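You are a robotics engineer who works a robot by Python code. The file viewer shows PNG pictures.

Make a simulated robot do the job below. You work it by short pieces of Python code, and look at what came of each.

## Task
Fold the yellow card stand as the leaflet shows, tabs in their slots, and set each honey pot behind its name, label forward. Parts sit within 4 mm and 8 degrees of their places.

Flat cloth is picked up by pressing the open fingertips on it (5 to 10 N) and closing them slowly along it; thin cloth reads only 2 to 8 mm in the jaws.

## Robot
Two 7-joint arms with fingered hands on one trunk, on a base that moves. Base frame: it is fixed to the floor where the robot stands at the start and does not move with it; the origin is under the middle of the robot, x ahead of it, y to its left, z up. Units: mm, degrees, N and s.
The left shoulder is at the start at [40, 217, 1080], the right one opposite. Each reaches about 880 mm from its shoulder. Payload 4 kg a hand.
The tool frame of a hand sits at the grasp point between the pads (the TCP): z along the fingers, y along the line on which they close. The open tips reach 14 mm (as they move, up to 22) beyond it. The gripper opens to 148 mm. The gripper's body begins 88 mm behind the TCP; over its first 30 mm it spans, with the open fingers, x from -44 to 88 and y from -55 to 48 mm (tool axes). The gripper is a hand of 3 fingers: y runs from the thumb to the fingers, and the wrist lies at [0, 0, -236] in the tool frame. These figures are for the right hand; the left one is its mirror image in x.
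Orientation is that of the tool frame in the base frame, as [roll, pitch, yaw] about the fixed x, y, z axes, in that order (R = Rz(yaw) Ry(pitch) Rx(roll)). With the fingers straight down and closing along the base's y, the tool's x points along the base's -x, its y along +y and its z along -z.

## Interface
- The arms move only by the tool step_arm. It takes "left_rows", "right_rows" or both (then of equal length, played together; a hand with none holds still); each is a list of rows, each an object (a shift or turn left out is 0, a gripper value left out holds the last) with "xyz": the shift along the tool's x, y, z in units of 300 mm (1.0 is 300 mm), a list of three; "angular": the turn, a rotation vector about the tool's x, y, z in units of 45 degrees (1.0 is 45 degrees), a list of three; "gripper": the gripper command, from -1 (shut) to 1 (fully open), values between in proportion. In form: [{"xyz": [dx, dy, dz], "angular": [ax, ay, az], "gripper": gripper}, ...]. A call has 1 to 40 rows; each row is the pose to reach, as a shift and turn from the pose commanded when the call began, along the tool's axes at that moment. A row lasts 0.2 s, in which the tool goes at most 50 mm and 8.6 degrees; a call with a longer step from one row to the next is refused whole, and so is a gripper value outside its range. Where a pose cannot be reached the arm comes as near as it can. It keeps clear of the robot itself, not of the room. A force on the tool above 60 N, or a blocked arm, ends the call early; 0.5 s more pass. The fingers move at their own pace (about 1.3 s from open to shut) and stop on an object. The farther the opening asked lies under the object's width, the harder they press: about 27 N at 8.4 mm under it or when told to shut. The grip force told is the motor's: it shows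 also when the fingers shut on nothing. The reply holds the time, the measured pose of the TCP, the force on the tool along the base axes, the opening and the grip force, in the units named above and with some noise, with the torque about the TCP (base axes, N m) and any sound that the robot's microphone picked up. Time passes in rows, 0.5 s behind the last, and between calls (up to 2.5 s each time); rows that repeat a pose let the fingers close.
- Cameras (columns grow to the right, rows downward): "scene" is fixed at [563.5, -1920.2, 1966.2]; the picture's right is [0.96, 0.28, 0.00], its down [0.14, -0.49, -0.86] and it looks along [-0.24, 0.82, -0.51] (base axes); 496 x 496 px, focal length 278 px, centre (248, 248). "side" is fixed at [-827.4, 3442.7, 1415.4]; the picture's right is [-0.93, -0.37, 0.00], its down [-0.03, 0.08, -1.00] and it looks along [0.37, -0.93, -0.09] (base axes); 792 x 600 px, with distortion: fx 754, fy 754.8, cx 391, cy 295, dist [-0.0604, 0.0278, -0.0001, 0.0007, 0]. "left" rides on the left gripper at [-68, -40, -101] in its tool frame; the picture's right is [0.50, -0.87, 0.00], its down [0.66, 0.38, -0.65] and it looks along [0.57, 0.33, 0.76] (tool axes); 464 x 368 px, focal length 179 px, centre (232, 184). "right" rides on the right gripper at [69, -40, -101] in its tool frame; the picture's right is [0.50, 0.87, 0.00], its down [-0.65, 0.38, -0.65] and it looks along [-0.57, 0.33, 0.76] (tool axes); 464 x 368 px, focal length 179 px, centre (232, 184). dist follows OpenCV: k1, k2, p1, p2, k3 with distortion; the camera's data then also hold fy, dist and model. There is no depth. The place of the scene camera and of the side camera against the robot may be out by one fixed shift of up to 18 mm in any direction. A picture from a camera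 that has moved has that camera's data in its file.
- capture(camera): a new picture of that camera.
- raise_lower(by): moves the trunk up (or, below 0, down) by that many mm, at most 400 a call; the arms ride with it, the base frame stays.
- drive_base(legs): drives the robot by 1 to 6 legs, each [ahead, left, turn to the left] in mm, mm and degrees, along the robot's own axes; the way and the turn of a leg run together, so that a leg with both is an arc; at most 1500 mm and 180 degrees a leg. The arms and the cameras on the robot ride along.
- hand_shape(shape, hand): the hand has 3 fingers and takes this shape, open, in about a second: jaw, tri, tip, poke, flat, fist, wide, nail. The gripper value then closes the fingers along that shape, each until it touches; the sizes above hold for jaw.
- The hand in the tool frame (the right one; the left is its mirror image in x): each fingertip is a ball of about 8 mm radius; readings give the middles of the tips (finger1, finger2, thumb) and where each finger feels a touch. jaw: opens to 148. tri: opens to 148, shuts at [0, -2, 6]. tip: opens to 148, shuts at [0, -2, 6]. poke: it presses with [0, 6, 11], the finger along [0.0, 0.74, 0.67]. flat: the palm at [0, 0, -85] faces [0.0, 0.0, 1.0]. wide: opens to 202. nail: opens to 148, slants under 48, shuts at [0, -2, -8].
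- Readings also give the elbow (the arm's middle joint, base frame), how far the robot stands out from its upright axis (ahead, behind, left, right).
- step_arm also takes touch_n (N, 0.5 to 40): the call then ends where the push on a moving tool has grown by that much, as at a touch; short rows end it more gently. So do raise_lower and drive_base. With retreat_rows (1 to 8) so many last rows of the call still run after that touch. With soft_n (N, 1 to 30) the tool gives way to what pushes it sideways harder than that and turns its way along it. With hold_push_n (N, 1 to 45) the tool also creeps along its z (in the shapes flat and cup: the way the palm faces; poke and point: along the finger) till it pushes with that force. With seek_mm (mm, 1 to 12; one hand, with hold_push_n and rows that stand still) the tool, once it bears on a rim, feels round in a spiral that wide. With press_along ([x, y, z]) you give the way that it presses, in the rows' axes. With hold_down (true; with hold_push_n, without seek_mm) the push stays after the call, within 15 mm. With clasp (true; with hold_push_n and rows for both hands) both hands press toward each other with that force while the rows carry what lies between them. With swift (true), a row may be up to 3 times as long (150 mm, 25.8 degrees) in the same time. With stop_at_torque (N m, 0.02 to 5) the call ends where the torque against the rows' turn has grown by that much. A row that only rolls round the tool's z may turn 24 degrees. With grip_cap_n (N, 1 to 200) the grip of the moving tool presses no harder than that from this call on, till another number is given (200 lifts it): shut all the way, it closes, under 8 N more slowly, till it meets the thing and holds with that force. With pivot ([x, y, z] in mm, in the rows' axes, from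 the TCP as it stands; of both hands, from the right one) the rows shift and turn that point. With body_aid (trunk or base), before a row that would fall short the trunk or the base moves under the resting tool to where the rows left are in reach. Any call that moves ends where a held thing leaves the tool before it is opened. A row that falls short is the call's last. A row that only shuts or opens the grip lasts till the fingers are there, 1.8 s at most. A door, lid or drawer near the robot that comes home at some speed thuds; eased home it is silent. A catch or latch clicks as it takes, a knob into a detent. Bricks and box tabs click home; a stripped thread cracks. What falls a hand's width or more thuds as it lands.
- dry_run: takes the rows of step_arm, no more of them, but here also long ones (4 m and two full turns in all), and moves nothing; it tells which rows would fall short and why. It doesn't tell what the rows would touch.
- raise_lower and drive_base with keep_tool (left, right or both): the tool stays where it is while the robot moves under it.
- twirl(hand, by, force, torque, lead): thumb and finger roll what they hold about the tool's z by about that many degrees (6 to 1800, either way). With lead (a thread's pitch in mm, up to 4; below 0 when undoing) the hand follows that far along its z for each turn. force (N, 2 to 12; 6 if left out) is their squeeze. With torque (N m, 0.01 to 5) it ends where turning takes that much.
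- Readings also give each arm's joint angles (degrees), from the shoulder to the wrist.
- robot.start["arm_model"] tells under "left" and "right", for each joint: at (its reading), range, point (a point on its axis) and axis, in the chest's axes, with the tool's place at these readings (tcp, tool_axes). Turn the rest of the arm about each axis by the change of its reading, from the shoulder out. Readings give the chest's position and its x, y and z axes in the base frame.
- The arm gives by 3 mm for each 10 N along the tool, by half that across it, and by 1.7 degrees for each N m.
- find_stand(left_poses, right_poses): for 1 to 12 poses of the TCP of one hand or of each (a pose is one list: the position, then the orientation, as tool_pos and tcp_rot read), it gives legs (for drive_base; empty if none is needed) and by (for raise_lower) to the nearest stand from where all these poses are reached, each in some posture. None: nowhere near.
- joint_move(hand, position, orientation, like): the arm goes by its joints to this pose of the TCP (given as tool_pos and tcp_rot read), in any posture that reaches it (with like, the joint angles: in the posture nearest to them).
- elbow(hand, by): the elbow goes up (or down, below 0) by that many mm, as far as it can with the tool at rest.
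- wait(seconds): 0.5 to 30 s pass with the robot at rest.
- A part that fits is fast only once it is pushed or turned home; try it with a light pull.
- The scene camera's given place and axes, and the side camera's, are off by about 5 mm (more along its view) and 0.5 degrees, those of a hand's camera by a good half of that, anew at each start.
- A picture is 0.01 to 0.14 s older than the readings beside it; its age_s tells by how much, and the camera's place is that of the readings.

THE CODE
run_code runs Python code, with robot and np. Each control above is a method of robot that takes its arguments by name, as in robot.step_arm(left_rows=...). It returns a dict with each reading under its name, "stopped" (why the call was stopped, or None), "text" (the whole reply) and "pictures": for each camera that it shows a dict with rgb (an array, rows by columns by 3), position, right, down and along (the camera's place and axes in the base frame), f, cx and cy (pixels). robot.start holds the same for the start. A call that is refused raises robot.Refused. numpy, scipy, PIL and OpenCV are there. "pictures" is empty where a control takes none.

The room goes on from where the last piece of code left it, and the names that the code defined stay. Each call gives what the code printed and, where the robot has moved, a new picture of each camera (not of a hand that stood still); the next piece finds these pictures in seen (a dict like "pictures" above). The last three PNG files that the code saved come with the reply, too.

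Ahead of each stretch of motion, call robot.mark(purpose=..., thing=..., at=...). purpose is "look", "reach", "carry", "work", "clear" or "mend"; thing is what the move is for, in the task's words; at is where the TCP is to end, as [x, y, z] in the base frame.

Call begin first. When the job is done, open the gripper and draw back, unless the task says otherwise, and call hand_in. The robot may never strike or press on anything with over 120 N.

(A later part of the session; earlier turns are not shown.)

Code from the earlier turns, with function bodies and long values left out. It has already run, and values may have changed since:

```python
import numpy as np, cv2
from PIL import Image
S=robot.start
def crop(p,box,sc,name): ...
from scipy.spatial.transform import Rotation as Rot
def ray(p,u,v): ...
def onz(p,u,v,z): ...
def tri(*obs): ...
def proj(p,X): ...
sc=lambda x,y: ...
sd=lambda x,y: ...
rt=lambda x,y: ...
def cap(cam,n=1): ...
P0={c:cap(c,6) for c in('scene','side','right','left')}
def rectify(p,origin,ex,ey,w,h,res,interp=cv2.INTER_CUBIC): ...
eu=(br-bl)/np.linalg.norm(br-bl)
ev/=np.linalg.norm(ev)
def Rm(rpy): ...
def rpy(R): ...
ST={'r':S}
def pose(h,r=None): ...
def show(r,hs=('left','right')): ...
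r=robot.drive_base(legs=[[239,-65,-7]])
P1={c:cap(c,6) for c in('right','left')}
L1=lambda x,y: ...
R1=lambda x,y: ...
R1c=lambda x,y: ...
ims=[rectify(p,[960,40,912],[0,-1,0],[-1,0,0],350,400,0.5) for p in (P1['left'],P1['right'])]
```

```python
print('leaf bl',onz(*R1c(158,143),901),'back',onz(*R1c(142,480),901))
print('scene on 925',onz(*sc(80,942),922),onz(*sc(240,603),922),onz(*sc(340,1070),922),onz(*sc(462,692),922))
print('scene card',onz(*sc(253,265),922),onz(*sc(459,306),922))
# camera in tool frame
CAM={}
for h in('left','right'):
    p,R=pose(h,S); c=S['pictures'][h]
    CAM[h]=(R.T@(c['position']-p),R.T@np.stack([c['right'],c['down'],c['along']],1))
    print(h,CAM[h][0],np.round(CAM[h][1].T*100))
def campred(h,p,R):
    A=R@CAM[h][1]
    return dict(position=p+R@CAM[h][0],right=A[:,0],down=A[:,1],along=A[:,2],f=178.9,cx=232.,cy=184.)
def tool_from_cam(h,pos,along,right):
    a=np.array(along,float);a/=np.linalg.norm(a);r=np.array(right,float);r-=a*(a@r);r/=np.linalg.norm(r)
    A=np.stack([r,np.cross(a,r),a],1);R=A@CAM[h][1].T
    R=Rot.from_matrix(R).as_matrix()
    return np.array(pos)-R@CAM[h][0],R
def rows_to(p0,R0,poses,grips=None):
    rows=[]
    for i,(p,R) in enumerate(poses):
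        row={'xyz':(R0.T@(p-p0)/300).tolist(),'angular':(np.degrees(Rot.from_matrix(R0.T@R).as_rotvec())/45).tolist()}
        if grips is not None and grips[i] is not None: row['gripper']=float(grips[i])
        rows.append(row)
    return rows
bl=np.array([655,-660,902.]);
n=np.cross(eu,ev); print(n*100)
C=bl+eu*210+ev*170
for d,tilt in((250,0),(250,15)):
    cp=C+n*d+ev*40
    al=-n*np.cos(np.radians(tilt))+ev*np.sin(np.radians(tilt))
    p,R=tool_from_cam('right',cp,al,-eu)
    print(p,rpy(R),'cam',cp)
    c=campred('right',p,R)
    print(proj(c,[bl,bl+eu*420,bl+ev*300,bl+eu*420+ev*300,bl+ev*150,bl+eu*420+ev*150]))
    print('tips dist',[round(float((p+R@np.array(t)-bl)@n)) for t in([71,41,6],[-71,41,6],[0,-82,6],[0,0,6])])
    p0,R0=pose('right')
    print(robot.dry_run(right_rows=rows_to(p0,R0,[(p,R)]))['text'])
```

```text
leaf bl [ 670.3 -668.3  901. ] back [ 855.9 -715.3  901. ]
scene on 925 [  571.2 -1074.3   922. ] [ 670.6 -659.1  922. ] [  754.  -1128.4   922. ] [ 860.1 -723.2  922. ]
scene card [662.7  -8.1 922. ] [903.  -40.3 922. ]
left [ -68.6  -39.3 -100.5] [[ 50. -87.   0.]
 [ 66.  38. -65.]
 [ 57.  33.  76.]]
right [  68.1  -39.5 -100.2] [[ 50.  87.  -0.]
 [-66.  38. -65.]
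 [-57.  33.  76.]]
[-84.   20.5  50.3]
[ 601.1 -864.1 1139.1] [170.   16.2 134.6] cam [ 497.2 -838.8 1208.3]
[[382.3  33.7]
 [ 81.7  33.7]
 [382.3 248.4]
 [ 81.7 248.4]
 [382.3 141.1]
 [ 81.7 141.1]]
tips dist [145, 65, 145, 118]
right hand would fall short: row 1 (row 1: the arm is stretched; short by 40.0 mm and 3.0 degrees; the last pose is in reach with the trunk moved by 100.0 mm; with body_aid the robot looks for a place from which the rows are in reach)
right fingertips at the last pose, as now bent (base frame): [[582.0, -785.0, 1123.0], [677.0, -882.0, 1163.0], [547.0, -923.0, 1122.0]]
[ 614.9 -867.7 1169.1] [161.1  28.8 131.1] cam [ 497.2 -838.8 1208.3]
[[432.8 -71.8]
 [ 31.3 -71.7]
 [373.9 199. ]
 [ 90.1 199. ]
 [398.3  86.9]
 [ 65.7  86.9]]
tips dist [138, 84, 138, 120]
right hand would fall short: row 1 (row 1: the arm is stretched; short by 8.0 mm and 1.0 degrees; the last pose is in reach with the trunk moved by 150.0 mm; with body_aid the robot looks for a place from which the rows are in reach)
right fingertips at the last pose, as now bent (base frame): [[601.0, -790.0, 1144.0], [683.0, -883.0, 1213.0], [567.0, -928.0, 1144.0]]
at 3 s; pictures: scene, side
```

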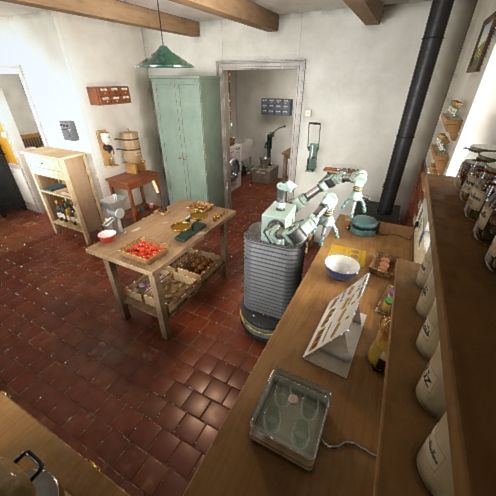

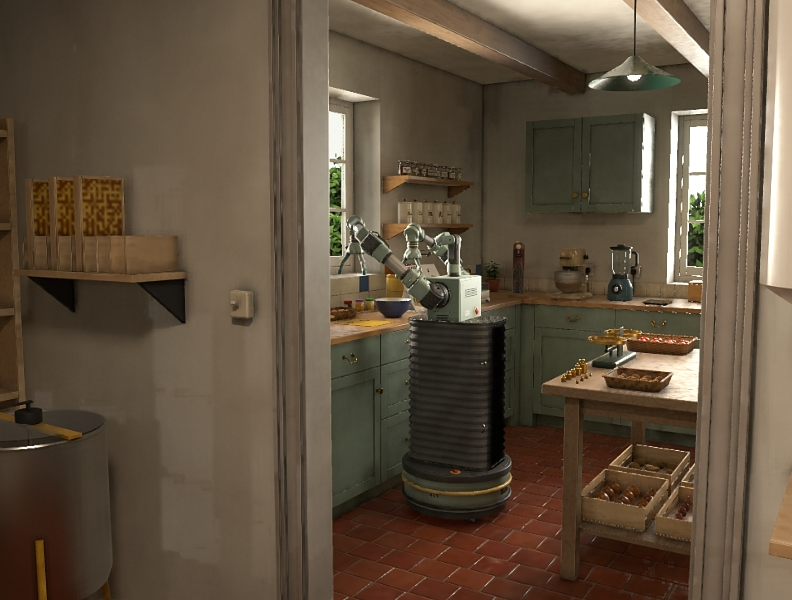

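```python
from scipy.spatial.transform import Slerp
from scipy.interpolate import CubicSpline
def profile(n,ramp=2):
    v=np.ones(n)
    for i in range(min(ramp,n//2)):
        v[i]=v[n-1-i]=(i+1)/(ramp+1)
    return np.cumsum(v)/v.sum()
def dense(p0,R0,wps,smooth=True,N=400):
    ps=np.array([p0]+[w[0] for w in wps],float); Rs=Rot.from_matrix([R0]+[w[1] for w in wps])
    seg=[max(np.linalg.norm(ps[i+1]-ps[i])/45,np.degrees((Rs[i].inv()*Rs[i+1]).magnitude())/8,1e-3) for i in range(len(wps))]
    t=np.r_[0,np.cumsum(seg)]; tt=np.linspace(0,t[-1],N)
    pp=np.stack([np.interp(tt,t,ps[:,k]) for k in range(3)],1); RR=Slerp(t,Rs)(np.clip(tt,0,t[-1]))
    if smooth and len(wps)>1:
        w=max(2,int(N*min(min(seg)*0.8,1.5)/t[-1]/2)); ker=np.ones(2*w+1)/(2*w+1)
        ext=np.vstack([2*pp[0]-pp[w:0:-1],pp,2*pp[-1]-pp[-2:-w-2:-1]])
        pp=np.stack([np.convolve(ext[:,k],ker,'valid') for k in range(3)],1)
    return pp,RR
def plan(p0,R0,wps,v=45,w=8,ramp=2,n=None,smooth=True):
    pp,RR=dense(p0,R0,wps,smooth)
    ds=np.maximum(np.linalg.norm(np.diff(pp,axis=0),axis=1)/v,np.degrees((RR[:-1].inv()*RR[1:]).magnitude())/w)+1e-9
    s=np.r_[0,np.cumsum(ds)]
    if n is None:
        n=1
        while np.diff(np.r_[0,profile(n,ramp)]).max()*s[-1]>1.0: n+=1
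    q=np.clip(profile(n,ramp)*s[-1],0,s[-1])
    P_=np.stack([np.interp(q,s,pp[:,k]) for k in range(3)],1); R_=Slerp(s,RR)(q).as_matrix()
    return list(zip(P_,R_))
CMD={}
def cmdpose(h):
    return CMD[h] if CMD.get(h) is not None else pose(h)
def play(left=None,right=None,gl=None,gr=None,dry=False,quiet=False,**kw):
    n=max(len(x) for x in(left,right) if x is not None); args={}
    for h,ps,g in(('left',left,gl),('right',right,gr)):
        if ps is None: continue
        ps=list(ps)+[ps[-1]]*(n-len(ps))
        if g is not None and np.isscalar(g): g=[g]*n
        if g is not None: g=list(g)+[g[-1]]*(n-len(g))
        args[h+'_rows']=rows_to(*cmdpose(h),ps,g)
    if dry:
        r=robot.dry_run(**args); print(n,'rows;',r['text']); return r
    r=robot.step_arm(**args,**kw)
    for h,ps in(('left',left),('right',right)):
        if ps is not None:
            ok=r['stopped'] is None and not any(k in kw for k in('hold_push_n','soft_n','seek_mm'))
            p,R=pose(h,r)
            CMD[h]=(np.array(ps[-1][0]),np.array(ps[-1][1])) if ok and np.linalg.norm(p-ps[-1][0])<6 else None
    show(r,[h for h,ps in(('left',left),('right',right)) if ps is not None])
    ex=[l for l in r['text'].split('\n') if not any(l.startswith(k) for k in S.keys())]
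    if ex: print('TEXT',ex)
    return r
def to(h,*wps,**kw): return plan(*cmdpose(h),list(wps),**kw)
bl=np.array([670,-668,901.]); br=np.array([571,-1083,901.]); eu=(br-bl)/np.linalg.norm(br-bl)
ev=np.array([139,-77,262.]); ev-=eu*(ev@eu); ev/=np.linalg.norm(ev); nl=np.cross(eu,ev)
cp=bl+eu*180+ev*200+nl*250
al=-nl*np.cos(np.radians(20))+ev*np.sin(np.radians(20))+eu*0.08
pL,RL=tool_from_cam('right',cp,al,-eu)
c=campred('right',pL,RL)
print(pL,rpy(RL)); print(proj(c,[bl+ev*40,bl+eu*420+ev*40,bl+ev*300,bl+eu*420+ev*300,bl+ev*150,bl+eu*420+ev*150]))
pl=to('right',(pL,RL)); r=play(right=pl,dry=True)
if 'short' not in r['text']:
    robot.mark(purpose='look',thing='leaflet',at=pL.tolist())
    r=play(right=pl,gr=np.linspace(1,-0.85,len(pl)))
    P2=cap('right',8)
    crop(P2,(0,0,464,230),3,'a.png')
    Image.fromarray(rectify(P2,bl+ev*320-eu*20,eu,-ev,470,330,0.33)).save('b.png')
```

```text
[ 634.5 -855.  1171.3] [158.8  33.4 125.9]
[[441.8 -71.3]
 [ 29.6 -28.3]
 [373.5 190. ]
 [ 96.5 189.3]
 [405.6  67.1]
 [ 64.   83.7]]
13 rows; every row is in reach
right fingertips at the last pose, as now bent (base frame): [[629.0, -778.0, 1142.0], [698.0, -873.0, 1221.0], [585.0, -913.0, 1145.0]]
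t 6.7 stopped None base [237.8, -78.4, -7.1] chest [241.5, -82.1, 1078.7]
right [633.2, -854.3, 1173.3] [158.9, 33.6, 126.0] F [0.2, -0.4, -0.3] M [-0.01, 0.01, -0.02] w 11.5 g 0.0 jaw
   q [133.9, 66.9, -91.2, 41.2, -133.9, 110.4, 66.0] elbow [333.4, -632.9, 1195.0] tips [[12.9, 7.5, 5.4], [-10.8, 6.8, 5.6], [0.3, -13.7, 5.7]]
  * right joints allow a turn about the tool's z of [110.0, -240.0]
TEXT ["right joints allow a turn about the tool's z of: [110.0, -240.0]"]
at 7 s; pictures: scene, right, side, a.png, b.png
```

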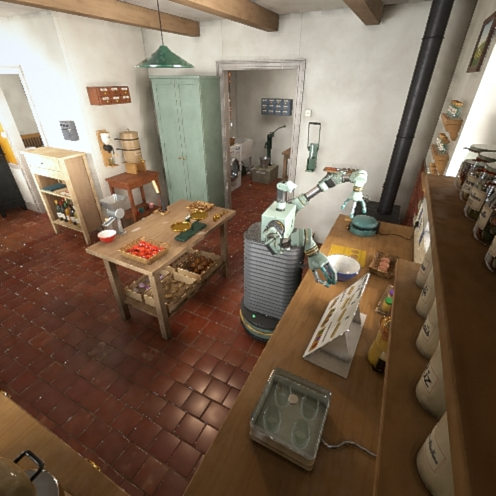

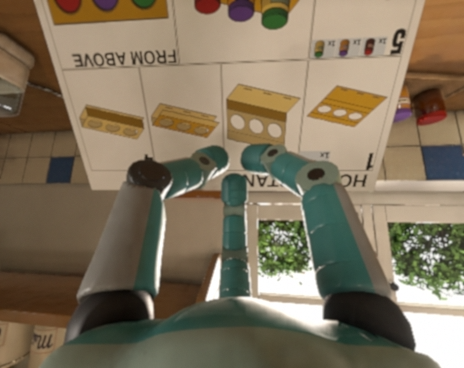

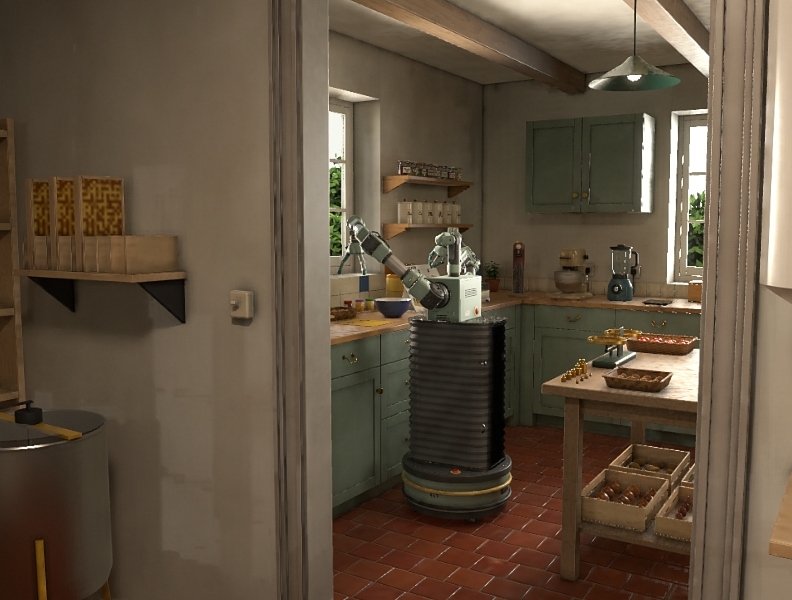

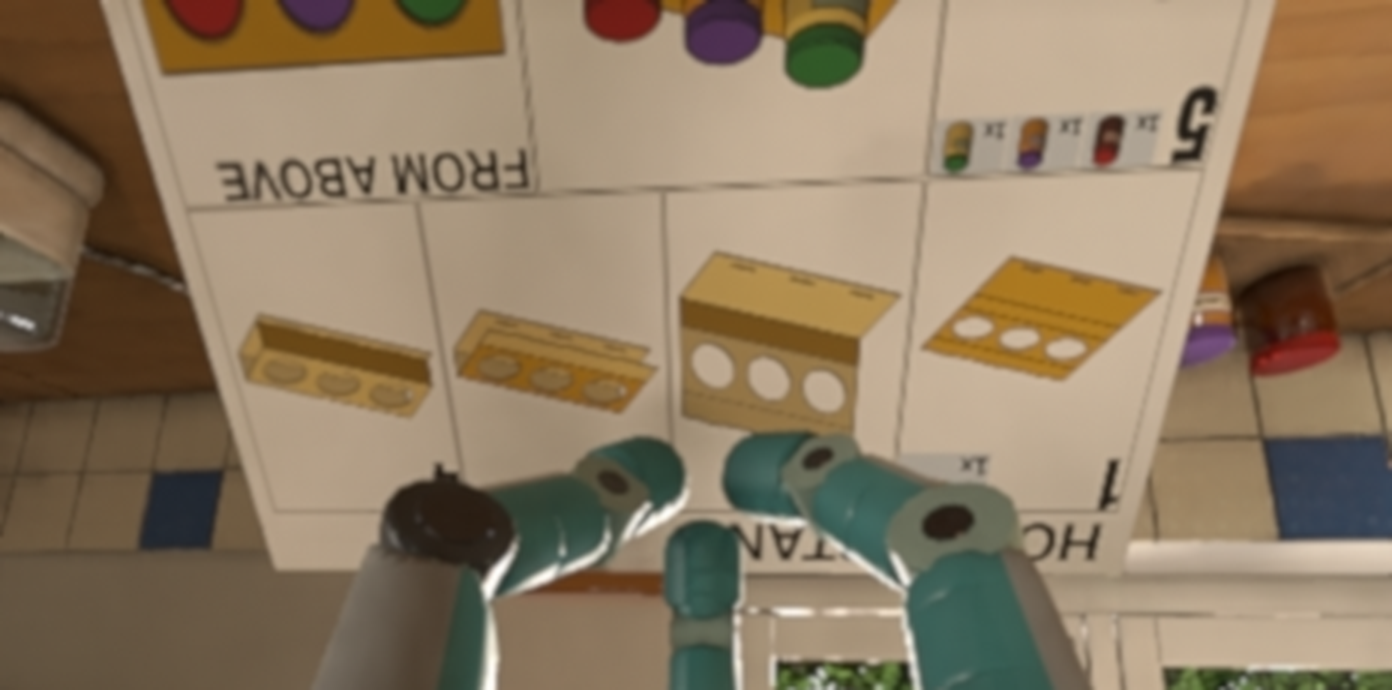

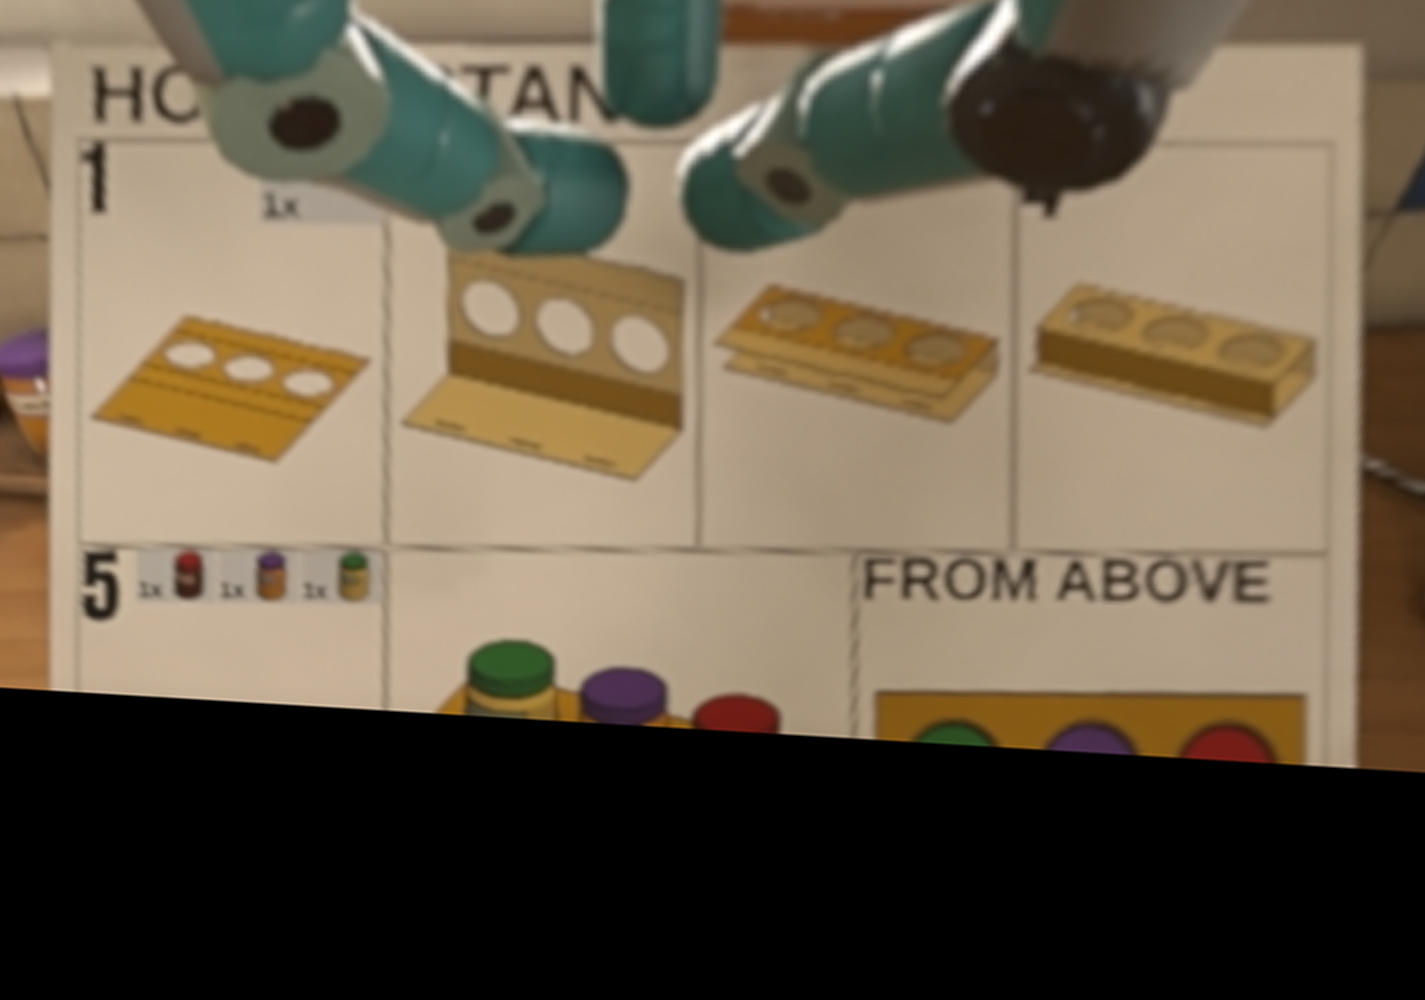

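```python
robot.mark(purpose='reach',thing='yellow card stand',at=[880,-150,960])
r=robot.hand_shape(shape='nail',hand='right'); show(r,['right'])
r=robot.hand_shape(shape='poke',hand='left'); show(r,['left']); print(r['text'])
P3={c:cap(c,4) for c in('right','left','side','scene')}
crop(P3['right'],(0,0,464,368),2.5,'a.png');crop(P3['left'],(0,0,464,368),2.5,'b.png')
crop(P3['side'],(325,205,405,295),10,'c.png')
```

```text
t 7.6 stopped None base [237.9, -78.4, -7.1] chest [241.5, -82.2, 1078.7]
right [633.4, -854.2, 1173.5] [158.8, 33.6, 126.2] F [0.8, -0.3, -0.1] M [0.0, -0.01, 0.01] w 139.0 g 0.1 nail
   q [133.9, 66.8, -91.2, 41.1, -133.9, 110.4, 66.0] elbow [333.4, -632.9, 1195.0] tips [[69.6, 40.4, 7.2], [-70.3, 39.8, 6.1], [0.5, -80.9, 6.8]]
t 9.2 stopped None base [237.8, -78.3, -7.1] chest [241.5, -82.2, 1078.7]
left [752.0, -9.2, 1175.8] [179.9, -0.1, 172.9] F [-0.5, 0.3, 0.5] M [-0.01, -0.05, 0.03] w 0.2 g 0.0 poke
   q [134.1, 19.4, -106.5, 66.8, -101.6, 134.3, -93.1] elbow [573.9, 192.7, 1320.5] tips [[-14.7, 8.6, -31.5], [14.8, 8.3, -31.5], [-0.8, 3.4, 4.7]]
time: 9.2
left_tool_pos: [752.0, -9.2, 1175.8]
left_tcp_rot: [179.9, -0.1, 172.9]
left_wrist_force: [-0.5, 0.3, 0.5]
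left_moment: [-0.01, -0.05, 0.03]
left_grip_width: 0.2
left_grasp_force: 0.0
left_shape: poke
left_fingertips: [[-14.7, 8.6, -31.5], [14.8, 8.3, -31.5], [-0.8, 3.4, 4.7]]
left_joint angles: [134.1, 19.4, -106.5, 66.8, -101.6, 134.3, -93.1]
left_elbow: [573.9, 192.7, 1320.5]
right_tool_pos: [633.3, -854.3, 1173.4]
right_tcp_rot: [158.8, 33.5, 126.0]
right_wrist_force: [0.2, -0.9, 0.6]
right_moment: [-0.03, 0.01, 0.0]
right_grip_width: 146.5
right_grasp_force: 0.2
right_shape: nail
right_fingertips: [[71.5, 41.1, 6.4], [-71.0, 41.0, 6.0], [-0.9, -82.3, 4.9]]
right_joint angles: [133.9, 66.8, -91.2, 41.1, -133.9, 110.4, 66.0]
right_elbow: [333.4, -632.9, 1195.0]
trunk travel left (down, up): [-250.0, 256.0]
robot x, y, heading: [237.8, -78.3, -7.1]
stands out: [597.0, 276.0, 386.0, 799.0]
chest position: [241.5, -82.2, 1078.7]
chest axes: [[0.9925, -0.1225, -0.0039], [0.1225, 0.9925, 0.002], [0.0036, -0.0024, 1.0]]
at 9 s; pictures: scene, right, left, side, a.png, b.png, c.png
```

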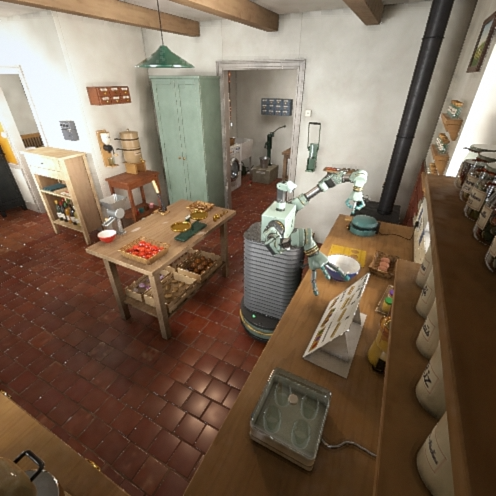

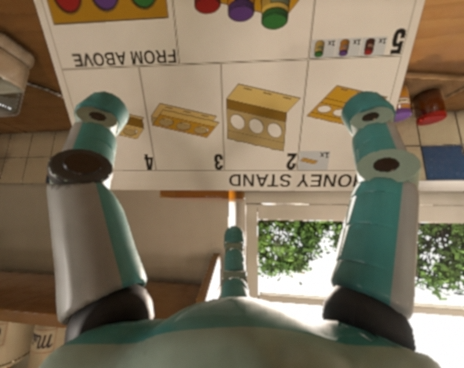

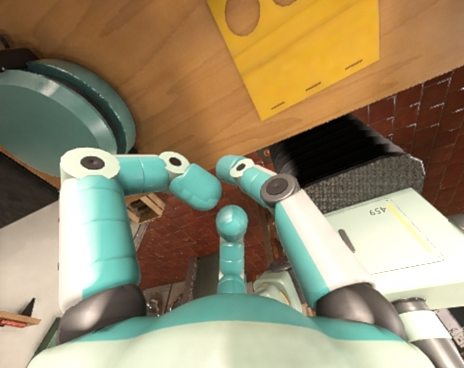

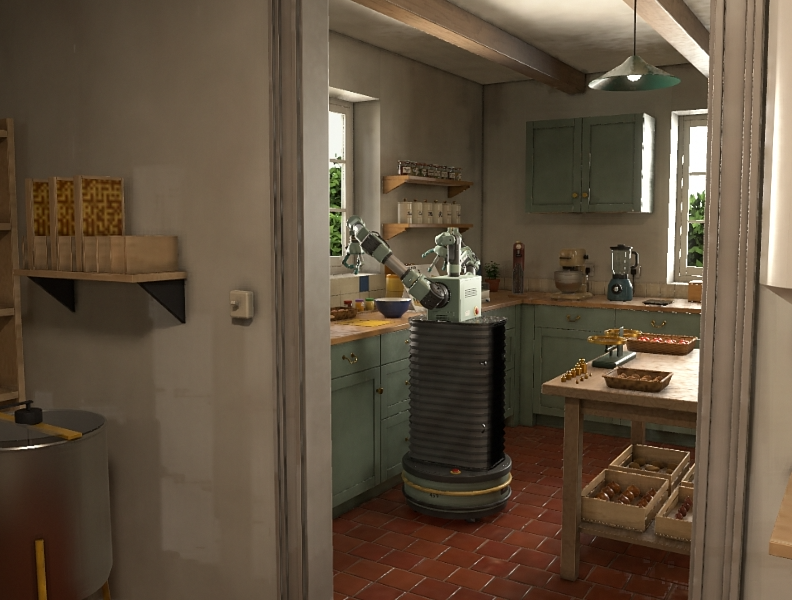

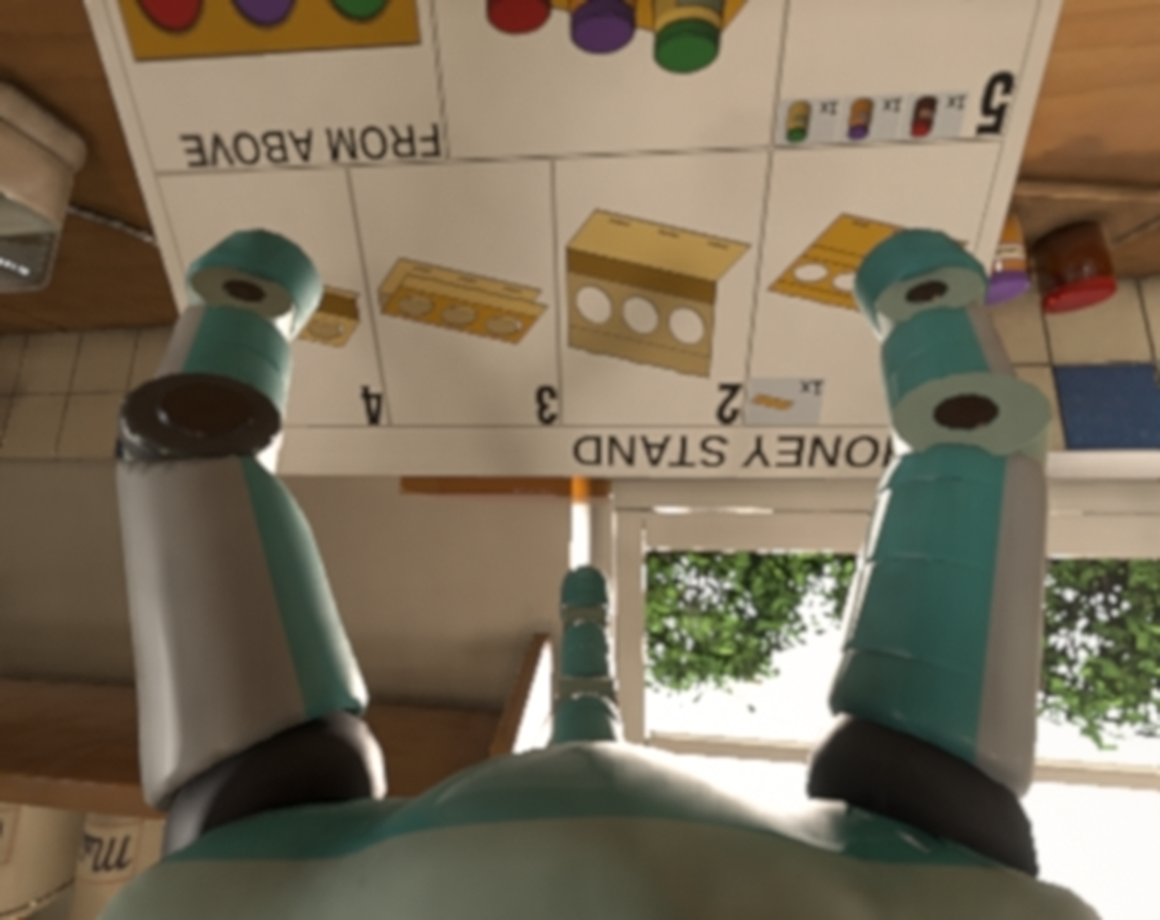

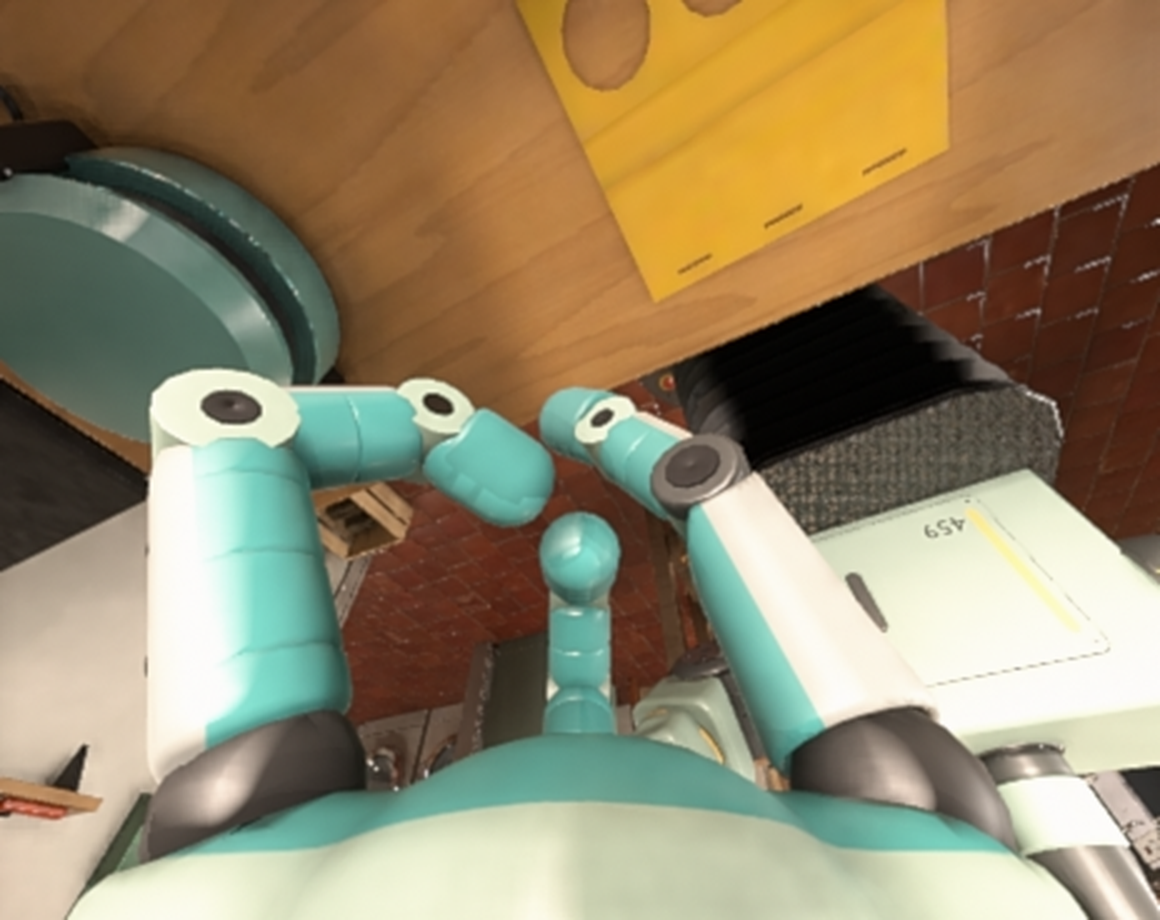

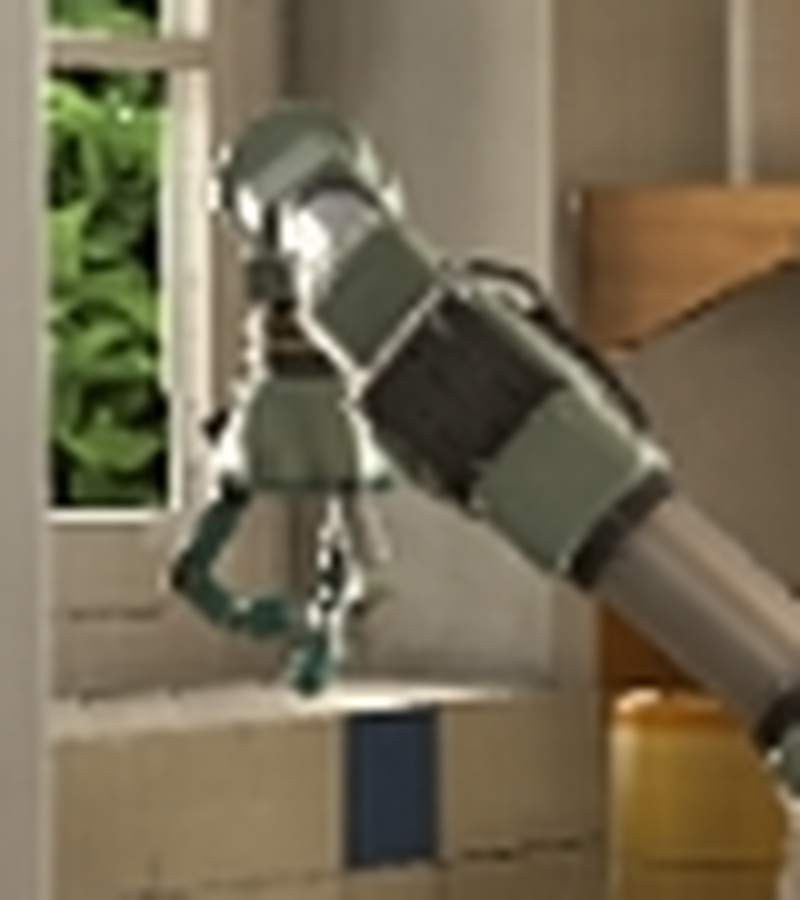

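```python
def toolray(h,u,v):
    d=CAM[h][1]@np.array([(u-232)/178.9,(v-184)/178.9,1]); return CAM[h][0],d
def onplane(o,d,nrm,off): return o+d*(off-o@nrm)/(d@nrm)
def fj(h,u,v,finger,off=9):
    s=-1 if h=='left' else 1
    o,d=toolray(h,u,v)
    if finger=='thumb': nrm=np.array([s,0,0.]); rad=np.array([0,-1,0.])
    else: nrm=np.array([s*0.5,-0.866,0]); rad=np.array([s*0.866,0.5,0])
    X=onplane(o,d,nrm,off); return np.array([X@rad,X[2]])
print('poke thumb PIP,DIP',fj('left',690/2.5,467/2.5,'thumb',11),fj('left',600/2.5,419/2.5,'thumb',9), 'base',fj('left',870/2.5,770/2.5,'thumb',11))
print('poke f1 PIP,DIP',fj('left',231/2.5,406/2.5,'f',11),fj('left',436/2.5,404/2.5,'f',9))
print('open thumb',fj('right',205/2.5,410/2.5,'thumb',11),fj('right',243/2.5,291/2.5,'thumb',9))
print('open f1',fj('right',966/2.5,411/2.5,'f',11),fj('right',926/2.5,291/2.5,'f',9))
print('shut thumb',fj('right',447/3,520/3,'thumb',11),fj('right',614/3,481/3,'thumb',9))
print('shut f1',fj('right',948/3,520/3,'f',11),fj('right',818/3,458/3,'f',9))
# bowl rim
pts=[R1c(*a) for a in [(500,375),(660,320),(830,375),(930,470),(962,560),(905,690),(780,735),(640,712),(520,640)]]
for z in(990,1000,1010):
    Q=np.array([onz(*a,z) for a in pts])[:,:2]
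    A=np.c_[2*Q,np.ones(len(Q))];s=np.linalg.lstsq(A,(Q**2).sum(1),rcond=None)[0];print(z,s[:2],np.sqrt(s[2]+s[0]**2+s[1]**2),proj(P0['right'],[s[0],s[1]-np.sqrt(s[2]+s[0]**2+s[1]**2),z]))
print('basket',tri(R1c(1050,878),rt(745,552)), onz(*R1c(810,760),960),onz(*R1c(708,855),960))
print('red pot lid',tri((P2,1296/3,357/3),rt(200,495)))
print('purple lid',tri((P2,1208/3,352/3),rt(75,450)))
print('green lid',tri(R1c(205,720),(P0['scene'],290+592/6,200+600/6)))
print('waffle',onz(P1['left'],136,135,960),onz(P1['left'],100,75,960))
```

```text
poke thumb PIP,DIP [ 29.3 -39. ] [10.6 -8.4] base [ 38.1 -87.4]
poke f1 PIP,DIP [ 65.5 -46. ] [ 39.8 -23.5]
open thumb [ 67.1 -48.3] [ 79.2 -14.9]
open f1 [ 67.9 -49. ] [ 80.1 -15.9]
shut thumb [ 46.8 -40.3] [ 24.  -10.5]
shut f1 [ 47.  -40.4] [32.6 -8.9]
990 [ 724.3 -412.9] 108.51405192915621 [[ 20.7 193.8]]
1000 [ 715.7 -412.5] 104.19250465997551 [[ 18.3 195.5]]
1010 [ 707.2 -412.1] 99.87095739079273 [[ 15.8 197.4]]
basket (array([ 964.2, -103.2,  945.2]), [1.4, 1.4]) [ 872.4 -329.4  960. ] [1007.7 -365.7  960. ]
red pot lid (array([1009.9, -500.6,  977.1]), [0.9, 0.9])
purple lid (array([ 979.2, -569. ,  978.1]), [1.8, 1.8])
green lid (array([ 952.9, -651.8,  982.3]), [8.3, 8.3])
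waffle [804.6 180.  960. ] [895.6 137.3 960. ]
at 9 s; pictures: none, as the robot has not moved
```

```python
ZC=901.
def Rz(a): return Rot.from_euler('z',a,degrees=True).as_matrix()
def Ry(a): return Rot.from_euler('y',a,degrees=True).as_matrix()
def Rx(a): return Rot.from_euler('x',a,degrees=True).as_matrix()
CO=np.array([657.,-17.,ZC]); CR=Rz(-7.4)
def c2b(x): return CO+np.array(x,float)@CR.T
def b2c(x): return (np.array(x,float)-CO)@CR
def fdirs(h):
    s=-1 if h=='left' else 1
    return {'f1':np.array([s*.866,.5,0]),'f2':np.array([-s*.866,.5,0]),'th':np.array([0,-1.,0])}
OPEN=[(40,-100,13),(67,-48,11.5),(79,-15,9.5),(82,6,8.5)]
def handpts(h,chain=OPEN):
    out=[];lab=[]
    for k,d in fdirs(h).items():
        for a,b in zip(chain[:-1],chain[1:]):
            for t in np.linspace(0,1,6):
                q=np.array(a)*(1-t)+np.array(b)*t; out.append(np.r_[d*q[0]+[0,0,q[1]],q[2]]);lab.append(k)
    for z in(-98,-115,-130):
        for a in np.radians(np.arange(0,360,30)): out.append([40*np.cos(a),40*np.sin(a),z,11]);lab.append('body')
    for z in(-160,-190): out.append([0,0,z,40]);lab.append('body')
    out.append([0,0,-236,52]);lab.append('wrist')
    out.append(np.r_[CAM[h][0]+[0,0,-6],22]);lab.append('cam')
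    return np.array(out),np.array(lab)
def orient(h,finger,az,pitch,roll):
    # tool z at azimuth az, pitched down; chosen finger on the low side, rolled towards the right by roll
    z=np.array([1,0,0.]); d=np.array([0,-np.sin(np.radians(roll)),-np.cos(np.radians(roll))])
    W=np.stack([d,np.cross(z,d),z],1); f=fdirs(h)[finger]; f=f/np.linalg.norm(f)
    T=np.stack([f,np.cross([0,0,1],f),[0,0,1]],1)
    return Rz(az)@Ry(pitch)@W@T.T
H,lab=handpts('left')
for az,pi,ro in[(-30,12,50),(-35,15,50),(-25,15,48),(-20,20,48),(-40,10,48),(-15,25,48)]:
    R=orient('left','f2',az,pi,ro); tip=fdirs('left')['f2']*82+[0,0,6]
    p=np.array([82,-9,10.])-R@tip; W=H[:,:3]@R.T+p
    hi=(W[:,2]+H[:,3])>29
    print(az,pi,ro,'minY above 29:',{k:round(float((W[:,1]-H[:,3])[hi&(lab==k)].min())) for k in set(lab)},'minZ',{k:round(float((W[:,2]-H[:,3])[lab==k].min())) for k in set(lab)})
    print('   tcp',c2b(p),rpy(CR@R),'wrist',c2b(p+R@[0,0,-236]),'tips',[c2b(p+R@(d*82+[0,0,6])) for d in fdirs('left').values()],'cam',p+R@CAM['left'][0])
print('waffle handle',onz(P1['left'],120,180,950),onz(P1['left'],130,165,950),tri(rt(1290,610),sc(332,105)))
```

```text
-30 12 50 minY above 29: {np.str_('body'): 46, np.str_('cam'): 120, np.str_('f2'): -2, np.str_('f1'): 101, np.str_('wrist'): 106, np.str_('th'): 11} minZ {np.str_('body'): 34, np.str_('cam'): 112, np.str_('f2'): 2, np.str_('f1'): 26, np.str_('wrist'): 60, np.str_('th'): 109}
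   tcp [779.4  10.3 963.8] [-102.2    9.8 -129.5] wrist [ 596.   150.5 1012.9] tips [array([826.2,  71.5, 935.1]), array([737.2, -36.5, 911. ]), array([ 788.7,  -14.8, 1041.5])] cam [ 72.2 139.3 133.2]
-35 15 50 minY above 29: {np.str_('body'): 48, np.str_('cam'): 117, np.str_('f2'): -1, np.str_('f1'): 93, np.str_('wrist'): 117, np.str_('th'): 2} minZ {np.str_('body'): 39, np.str_('cam'): 117, np.str_('f2'): 2, np.str_('f1'): 25, np.str_('wrist'): 72, np.str_('th'): 113}
   tcp [785.3   4.6 963.5] [-105.2    9.7 -135. ] wrist [ 617.   158.3 1024.5] tips [array([836.2,  62.5, 934.8]), array([737.2, -36.5, 911. ]), array([ 795.4,  -23.9, 1039.9])] cam [ 90.5 135.8 137.3]
-25 15 48 minY above 29: {np.str_('body'): 36, np.str_('cam'): 112, np.str_('f2'): -4, np.str_('f1'): 105, np.str_('wrist'): 87, np.str_('th'): 8} minZ {np.str_('body'): 41, np.str_('cam'): 121, np.str_('f2'): 2, np.str_('f1'): 30, np.str_('wrist'): 74, np.str_('th'): 115}
   tcp [776.9  10.5 965.6] [-105.3   11.6 -125.5] wrist [ 584.4  132.6 1026.6] tips [array([818. ,  76.7, 939.5]), array([737.2, -36.5, 911. ]), array([ 790.2,  -18.2, 1041.5])] cam [ 64.7 131.3 141.4]
-20 20 48 minY above 29: {np.str_('body'): 27, np.str_('cam'): 105, np.str_('f2'): -7, np.str_('f1'): 100, np.str_('wrist'): 68, np.str_('th'): 8} minZ {np.str_('body'): 49, np.str_('cam'): 128, np.str_('f2'): 2, np.str_('f1'): 29, np.str_('wrist'): 92, np.str_('th'): 122}
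   tcp [776.9  11.6 964.6] [-110.4   11.3 -121.6] wrist [ 580.   113.6 1045.3] tips [array([810.1,  82.2, 938.7]), array([737.2, -36.5, 911. ]), array([ 798.4,  -18.8, 1037.9])] cam [ 63.6 125.2 147.5]
-40 10 48 minY above 29: {np.str_('body'): 56, np.str_('cam'): 120, np.str_('f2'): 6, np.str_('f1'): 86, np.str_('wrist'): 133, np.str_('th'): 1} minZ {np.str_('body'): 33, np.str_('cam'): 113, np.str_('f2'): 2, np.str_('f1'): 31, np.str_('wrist'): 54, np.str_('th'): 108}
   tcp [784.5   2.1 966.1] [-100.2   11.8 -139.5] wrist [ 627.1  173.2 1007.1] tips [array([842.9,  53.8, 940.1]), array([737.2, -36.5, 911. ]), array([ 785.3,  -24. , 1044. ])] cam [ 93.  138.2 134.4]
-15 25 48 minY above 29: {np.str_('body'): 19, np.str_('cam'): 99, np.str_('f2'): -12, np.str_('f1'): 94, np.str_('wrist'): 49, np.str_('th'): 10} minZ {np.str_('body'): 57, np.str_('cam'): 133, np.str_('f2'): 2, np.str_('f1'): 28, np.str_('wrist'): 110, np.str_('th'): 124}
   tcp [776.8  13.1 963.3] [-115.5   10.9 -117.5] wrist [ 579.    94.6 1063. ] tips [array([801.6,  87.2, 937.8]), array([737.2, -36.5, 911. ]), array([ 806.7,  -17.7, 1033.4])] cam [ 63.7 119.9 152.5]
waffle handle [760.3 318.1 950. ] [770.7 260.5 950. ] (array([747.7, 346.6, 988.8]), [6.7, 6.7])
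at 9 s; pictures: none, as the robot has not moved
```

```python
AM=S['arm_model']
def fk(h,q,chest):
    m=AM[h]; T=np.eye(3); t=np.zeros(3); pts=[]; axs=[]
    for i in range(7):
        a=np.array(m['axis'][i]); pt=np.array(m['point'][i]); pts.append(T@pt+t); axs.append(T@a)
        Ri=Rot.from_rotvec(a/np.linalg.norm(a)*np.radians(q[i]-m['at'][i])).as_matrix()
        t=t+T@(pt-Ri@pt); T=T@Ri
    cp,cR=chest
    return cR@(T@np.array(m['tcp'])+t)+cp, cR@T@np.array(m['tool_axes']).T, np.array(pts)@cR.T+cp, np.array(axs)@cR.T
def chest(r=None):
    r=r or ST['r']; return np.array(r['chest position']),np.array(r['chest axes']).T
def ik(h,p,R,q0,ch,it=60):
    q=np.array(q0,float); lo,hi=np.array(AM[h]['range']).T
    for _ in range(it):
        pp,RR,pts,ax=fk(h,q,ch)
        e=np.r_[(p-pp)/300,Rot.from_matrix(R@RR.T).as_rotvec()]
        if np.linalg.norm(e)<1e-4: break
        J=np.vstack([np.cross(ax,pp-pts).T/300,ax.T])
        dq=J.T@np.linalg.solve(J@J.T+1e-3*np.eye(6),e); dq*=min(1,0.15/np.abs(dq).max())
        q=np.clip(q+np.degrees(dq),lo,hi)
    return q,np.linalg.norm(e[:3])*300,np.degrees(np.linalg.norm(e[3:]))
for h in('left','right'):
    pp,RR,pts,_=fk(h,ST['r'][h+'_joint angles'],chest()); print(h,pp,rpy(RR),pts[3],ST['r'][h+'_elbow'])
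for az,pi,ro in[(-35,9,54),(-38,8,54),(-33,10,54),(-36,10,55)]:
    R=orient('left','f2',az,pi,ro); tip=fdirs('left')['f2']*82+[0,0,6]
    p=np.array([82,-9,10.])-R@tip; W=H[:,:3]@R.T+p
    hi=(W[:,2]+H[:,3])>29
    print(az,pi,ro,{str(k):round(float((W[:,1]-H[:,3])[hi&(lab==k)].min())) for k in('f2','th')},'minZ',{str(k):round(float((W[:,2]-H[:,3])[lab==k].min())) for k in set(lab)})
RH=CR@orient('left','f2',-36,9,54); TIPL=np.array([71.4,40.6,6.3]); pH=c2b([82,-9,10])-RH@TIPL
# lifter: tool z down, finger2 on the far side
def lifterR(tilt=0,yaw=0): return CR@Rz(yaw)@Ry(tilt)@orient('right','f2',0,90,180)
RLf=lifterR(6); print('lifter',rpy(RLf),RLf@fdirs('right')['f2'],RLf[:,2])
pLf=c2b([220,-60,0])
def rebase(p,R,new):
    x,y,a=ST['r']['robot x, y, heading']; Q=Rz(a-new[2])
    return Q@(np.array(p)-[new[0],new[1],0])+[x,y,0],Q@R
NEW=(245,-190,18)
for h,p,R in(('left',pH,RH),('right',pLf,RLf),('right',c2b([60,-90,30]),lifterR(0))):
    pr,Rr=rebase(p,R,NEW); print(h,p,rpy(R),'->',pr)
    path=plan(*cmdpose(h),[(pr+[0,0,130],Rr),(pr,Rr)])
    play(**{h:path},dry=True)
    q=ST['r'][h+'_joint angles']
    for a,b in path: q,e1,e2=ik(h,a,b,q,chest())
    print(q,e1,e2,fk(h,q,chest())[2][3])
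```

```text
left [ 747.2   -7.  1178.7] [180.    0.1 173. ] [ 573.   190.5 1320.2] [573.9, 192.7, 1320.5]
right [ 628.6 -853.7 1176.8] [158.6  33.8 126. ] [ 333.6 -637.4 1197.3] [333.4, -632.9, 1195.0]
-35 9 54 {'f2': 5, 'th': 18} minZ {'body': 24, 'cam': 99, 'f2': 2, 'f1': 16, 'wrist': 43, 'th': 100}
-38 8 54 {'f2': 6, 'th': 17} minZ {'body': 22, 'cam': 97, 'f2': 2, 'f1': 16, 'wrist': 39, 'th': 99}
-33 10 54 {'f2': 4, 'th': 19} minZ {'body': 25, 'cam': 101, 'f2': 1, 'f1': 16, 'wrist': 47, 'th': 102}
-36 10 55 {'f2': 5, 'th': 18} minZ {'body': 24, 'cam': 98, 'f2': 1, 'f1': 14, 'wrist': 46, 'th': 101}
lifter [-177.    -5.2  142.5] [ 1.  -0.1 -0.1] [-0.1  0.  -1. ]
left [783.9  11.2 959.2] [ -99.     5.9 -134.3] -> [ 811.2 -124.8  959.2]
16 rows; every row is in reach
left fingertips at the last pose, as now bent (base frame): [[814.0, -87.0, 959.0], [786.0, -98.0, 956.0], [812.0, -126.0, 956.0]]
[  58.6   42.7  -60.6  108.  -105.    25.9  -23.7] 0.006193443970070983 0.00200688168135852 [581.4 325.3 943.9]
right [ 867.4 -104.8  901. ] [-177.    -5.2  142.5] -> [ 837.6 -265.2  901. ]
19 rows; every row is in reach
right fingertips at the last pose, as now bent (base frame): [[841.0, -182.0, 900.0], [906.0, -308.0, 888.0], [765.0, -302.0, 902.0]]
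[  93.5   11.9  -84.9   49.  -128.8  123.4  140.5] 0.0019001024613512646 0.0003191960195174038 [ 604.5 -391.  1103.9]
right [ 704.9 -114.   931. ] [180.    0.  142.6] -> [ 686.5 -204.5  931. ]
20 rows; every row is in reach
right fingertips at the last pose, as now bent (base frame): [[690.0, -122.0, 926.0], [756.0, -248.0, 926.0], [614.0, -242.0, 927.0]]
[  87.4   21.1  -69.9  102.3 -142.8  140.8  172. ] 2.6301110579385832e-05 0.004799148526248028 [ 585.7 -448.1 1073.9]
at 9 s; pictures: scene, side
```

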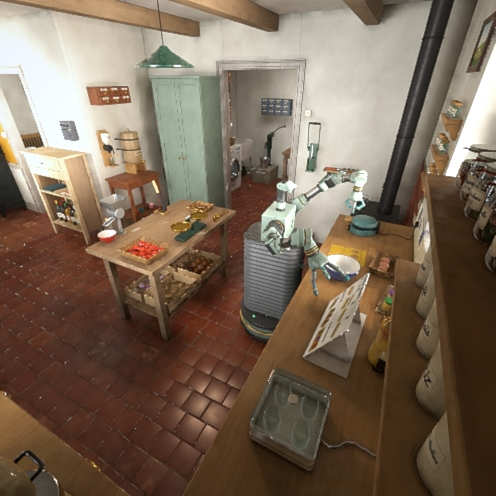

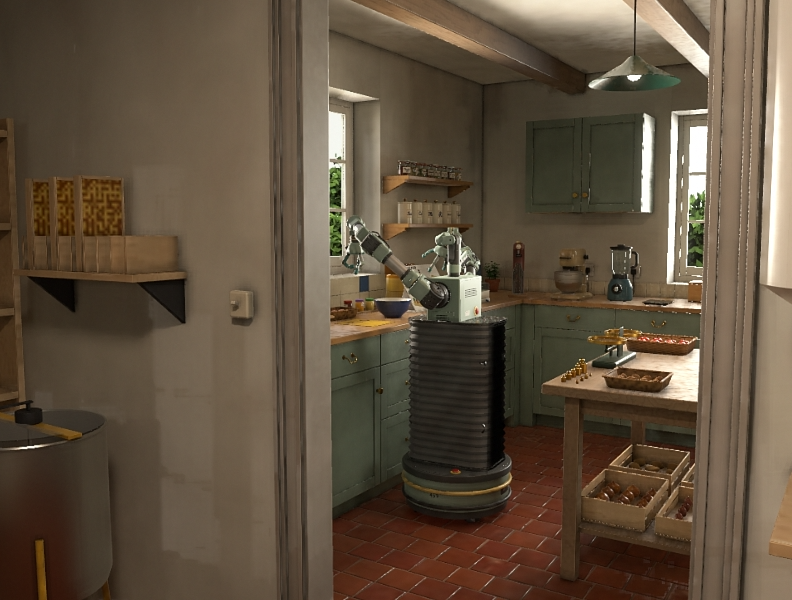

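```python
gv=lambda w: w/74-1
pHr,RHr=rebase(pH+[0,0,120],RH,NEW); pLr,RLr=rebase(pLf+[0,0,175],RLf,NEW)
robot.mark(purpose='reach',thing='yellow card stand',at=pLr.tolist())
r=robot.hand_shape(shape='jaw',hand='left'); ST['r']=r; CMD['left']=None
pr_=to('right',(np.array([670,-620,1165.]),Rm([170,15,121])),(pLr,RLr))
pl_=to('left',(pHr,RHr),n=len(pr_))
r=play(left=pl_,right=pr_,dry=True)
if 'short' not in r['text']:
    r=play(left=pl_,right=pr_,gr=np.r_[np.linspace(0.8,gv(42),6)])
    P4={c:cap(c,6) for c in('right','left')}
    crop(P4['right'],(0,0,464,368),3,'a.png');crop(P4['left'],(0,0,464,368),3,'b.png')
```

```text
17 rows; every row is in reach
left fingertips at the last pose, as now bent (base frame): [[879.0, -97.0, 1048.0], [750.0, -145.0, 1034.0], [810.0, -143.0, 1159.0]]
right fingertips at the last pose, as now bent (base frame): [[840.0, -182.0, 1075.0], [905.0, -308.0, 1063.0], [764.0, -302.0, 1077.0]]
t 14.9 stopped None base [237.8, -78.3, -7.1] chest [243.3, -78.9, 1078.7]
left [810.8, -120.7, 1081.8] [-99.0, 6.0, -159.5] F [0.9, 0.6, -0.9] M [0.01, 0.03, 0.01] w 147.8 g 0.0 jaw
   q [72.9, 43.0, -57.2, 111.1, -108.4, 37.9, -12.4] elbow [608.1, 325.9, 1011.4] tips [[-71.0, 40.5, 6.0], [70.9, 40.5, 6.1], [-0.1, -81.9, 5.7]]
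right [839.2, -264.8, 1081.0] [-177.6, -4.5, 117.6] F [1.0, 0.2, -1.2] M [0.02, 0.03, 0.04] w 41.1 g 0.1 nail
   q [113.5, -3.1, -103.4, 13.0, -127.4, 148.8, 102.4] elbow [593.4, -289.5, 1217.1] tips [[24.6, 15.4, -8.9], [-23.9, 14.3, -7.6], [-0.4, -28.2, -8.6]]
  * right hand out of reach, approached as far as the arm can row 17 (row 17: the arm is stretched; short by 5.0 mm and 1.0 degrees)
  * left joints allow a turn about the tool's z of [250.0, -240.0]
  * right joints allow a turn about the tool's z of [70.0, -280.0]
TEXT ['right hand out of reach, approached as far as the arm can: row 17 (row 17: the arm is stretched; short by 5.0 mm and 1.0 degrees)', "left joints allow a turn about the tool's z of: [250.0, -240.0]", "right joints allow a turn about the tool's z of: [70.0, -280.0]"]
at 15 s; pictures: scene, right, left, side, a.png, b.png
```

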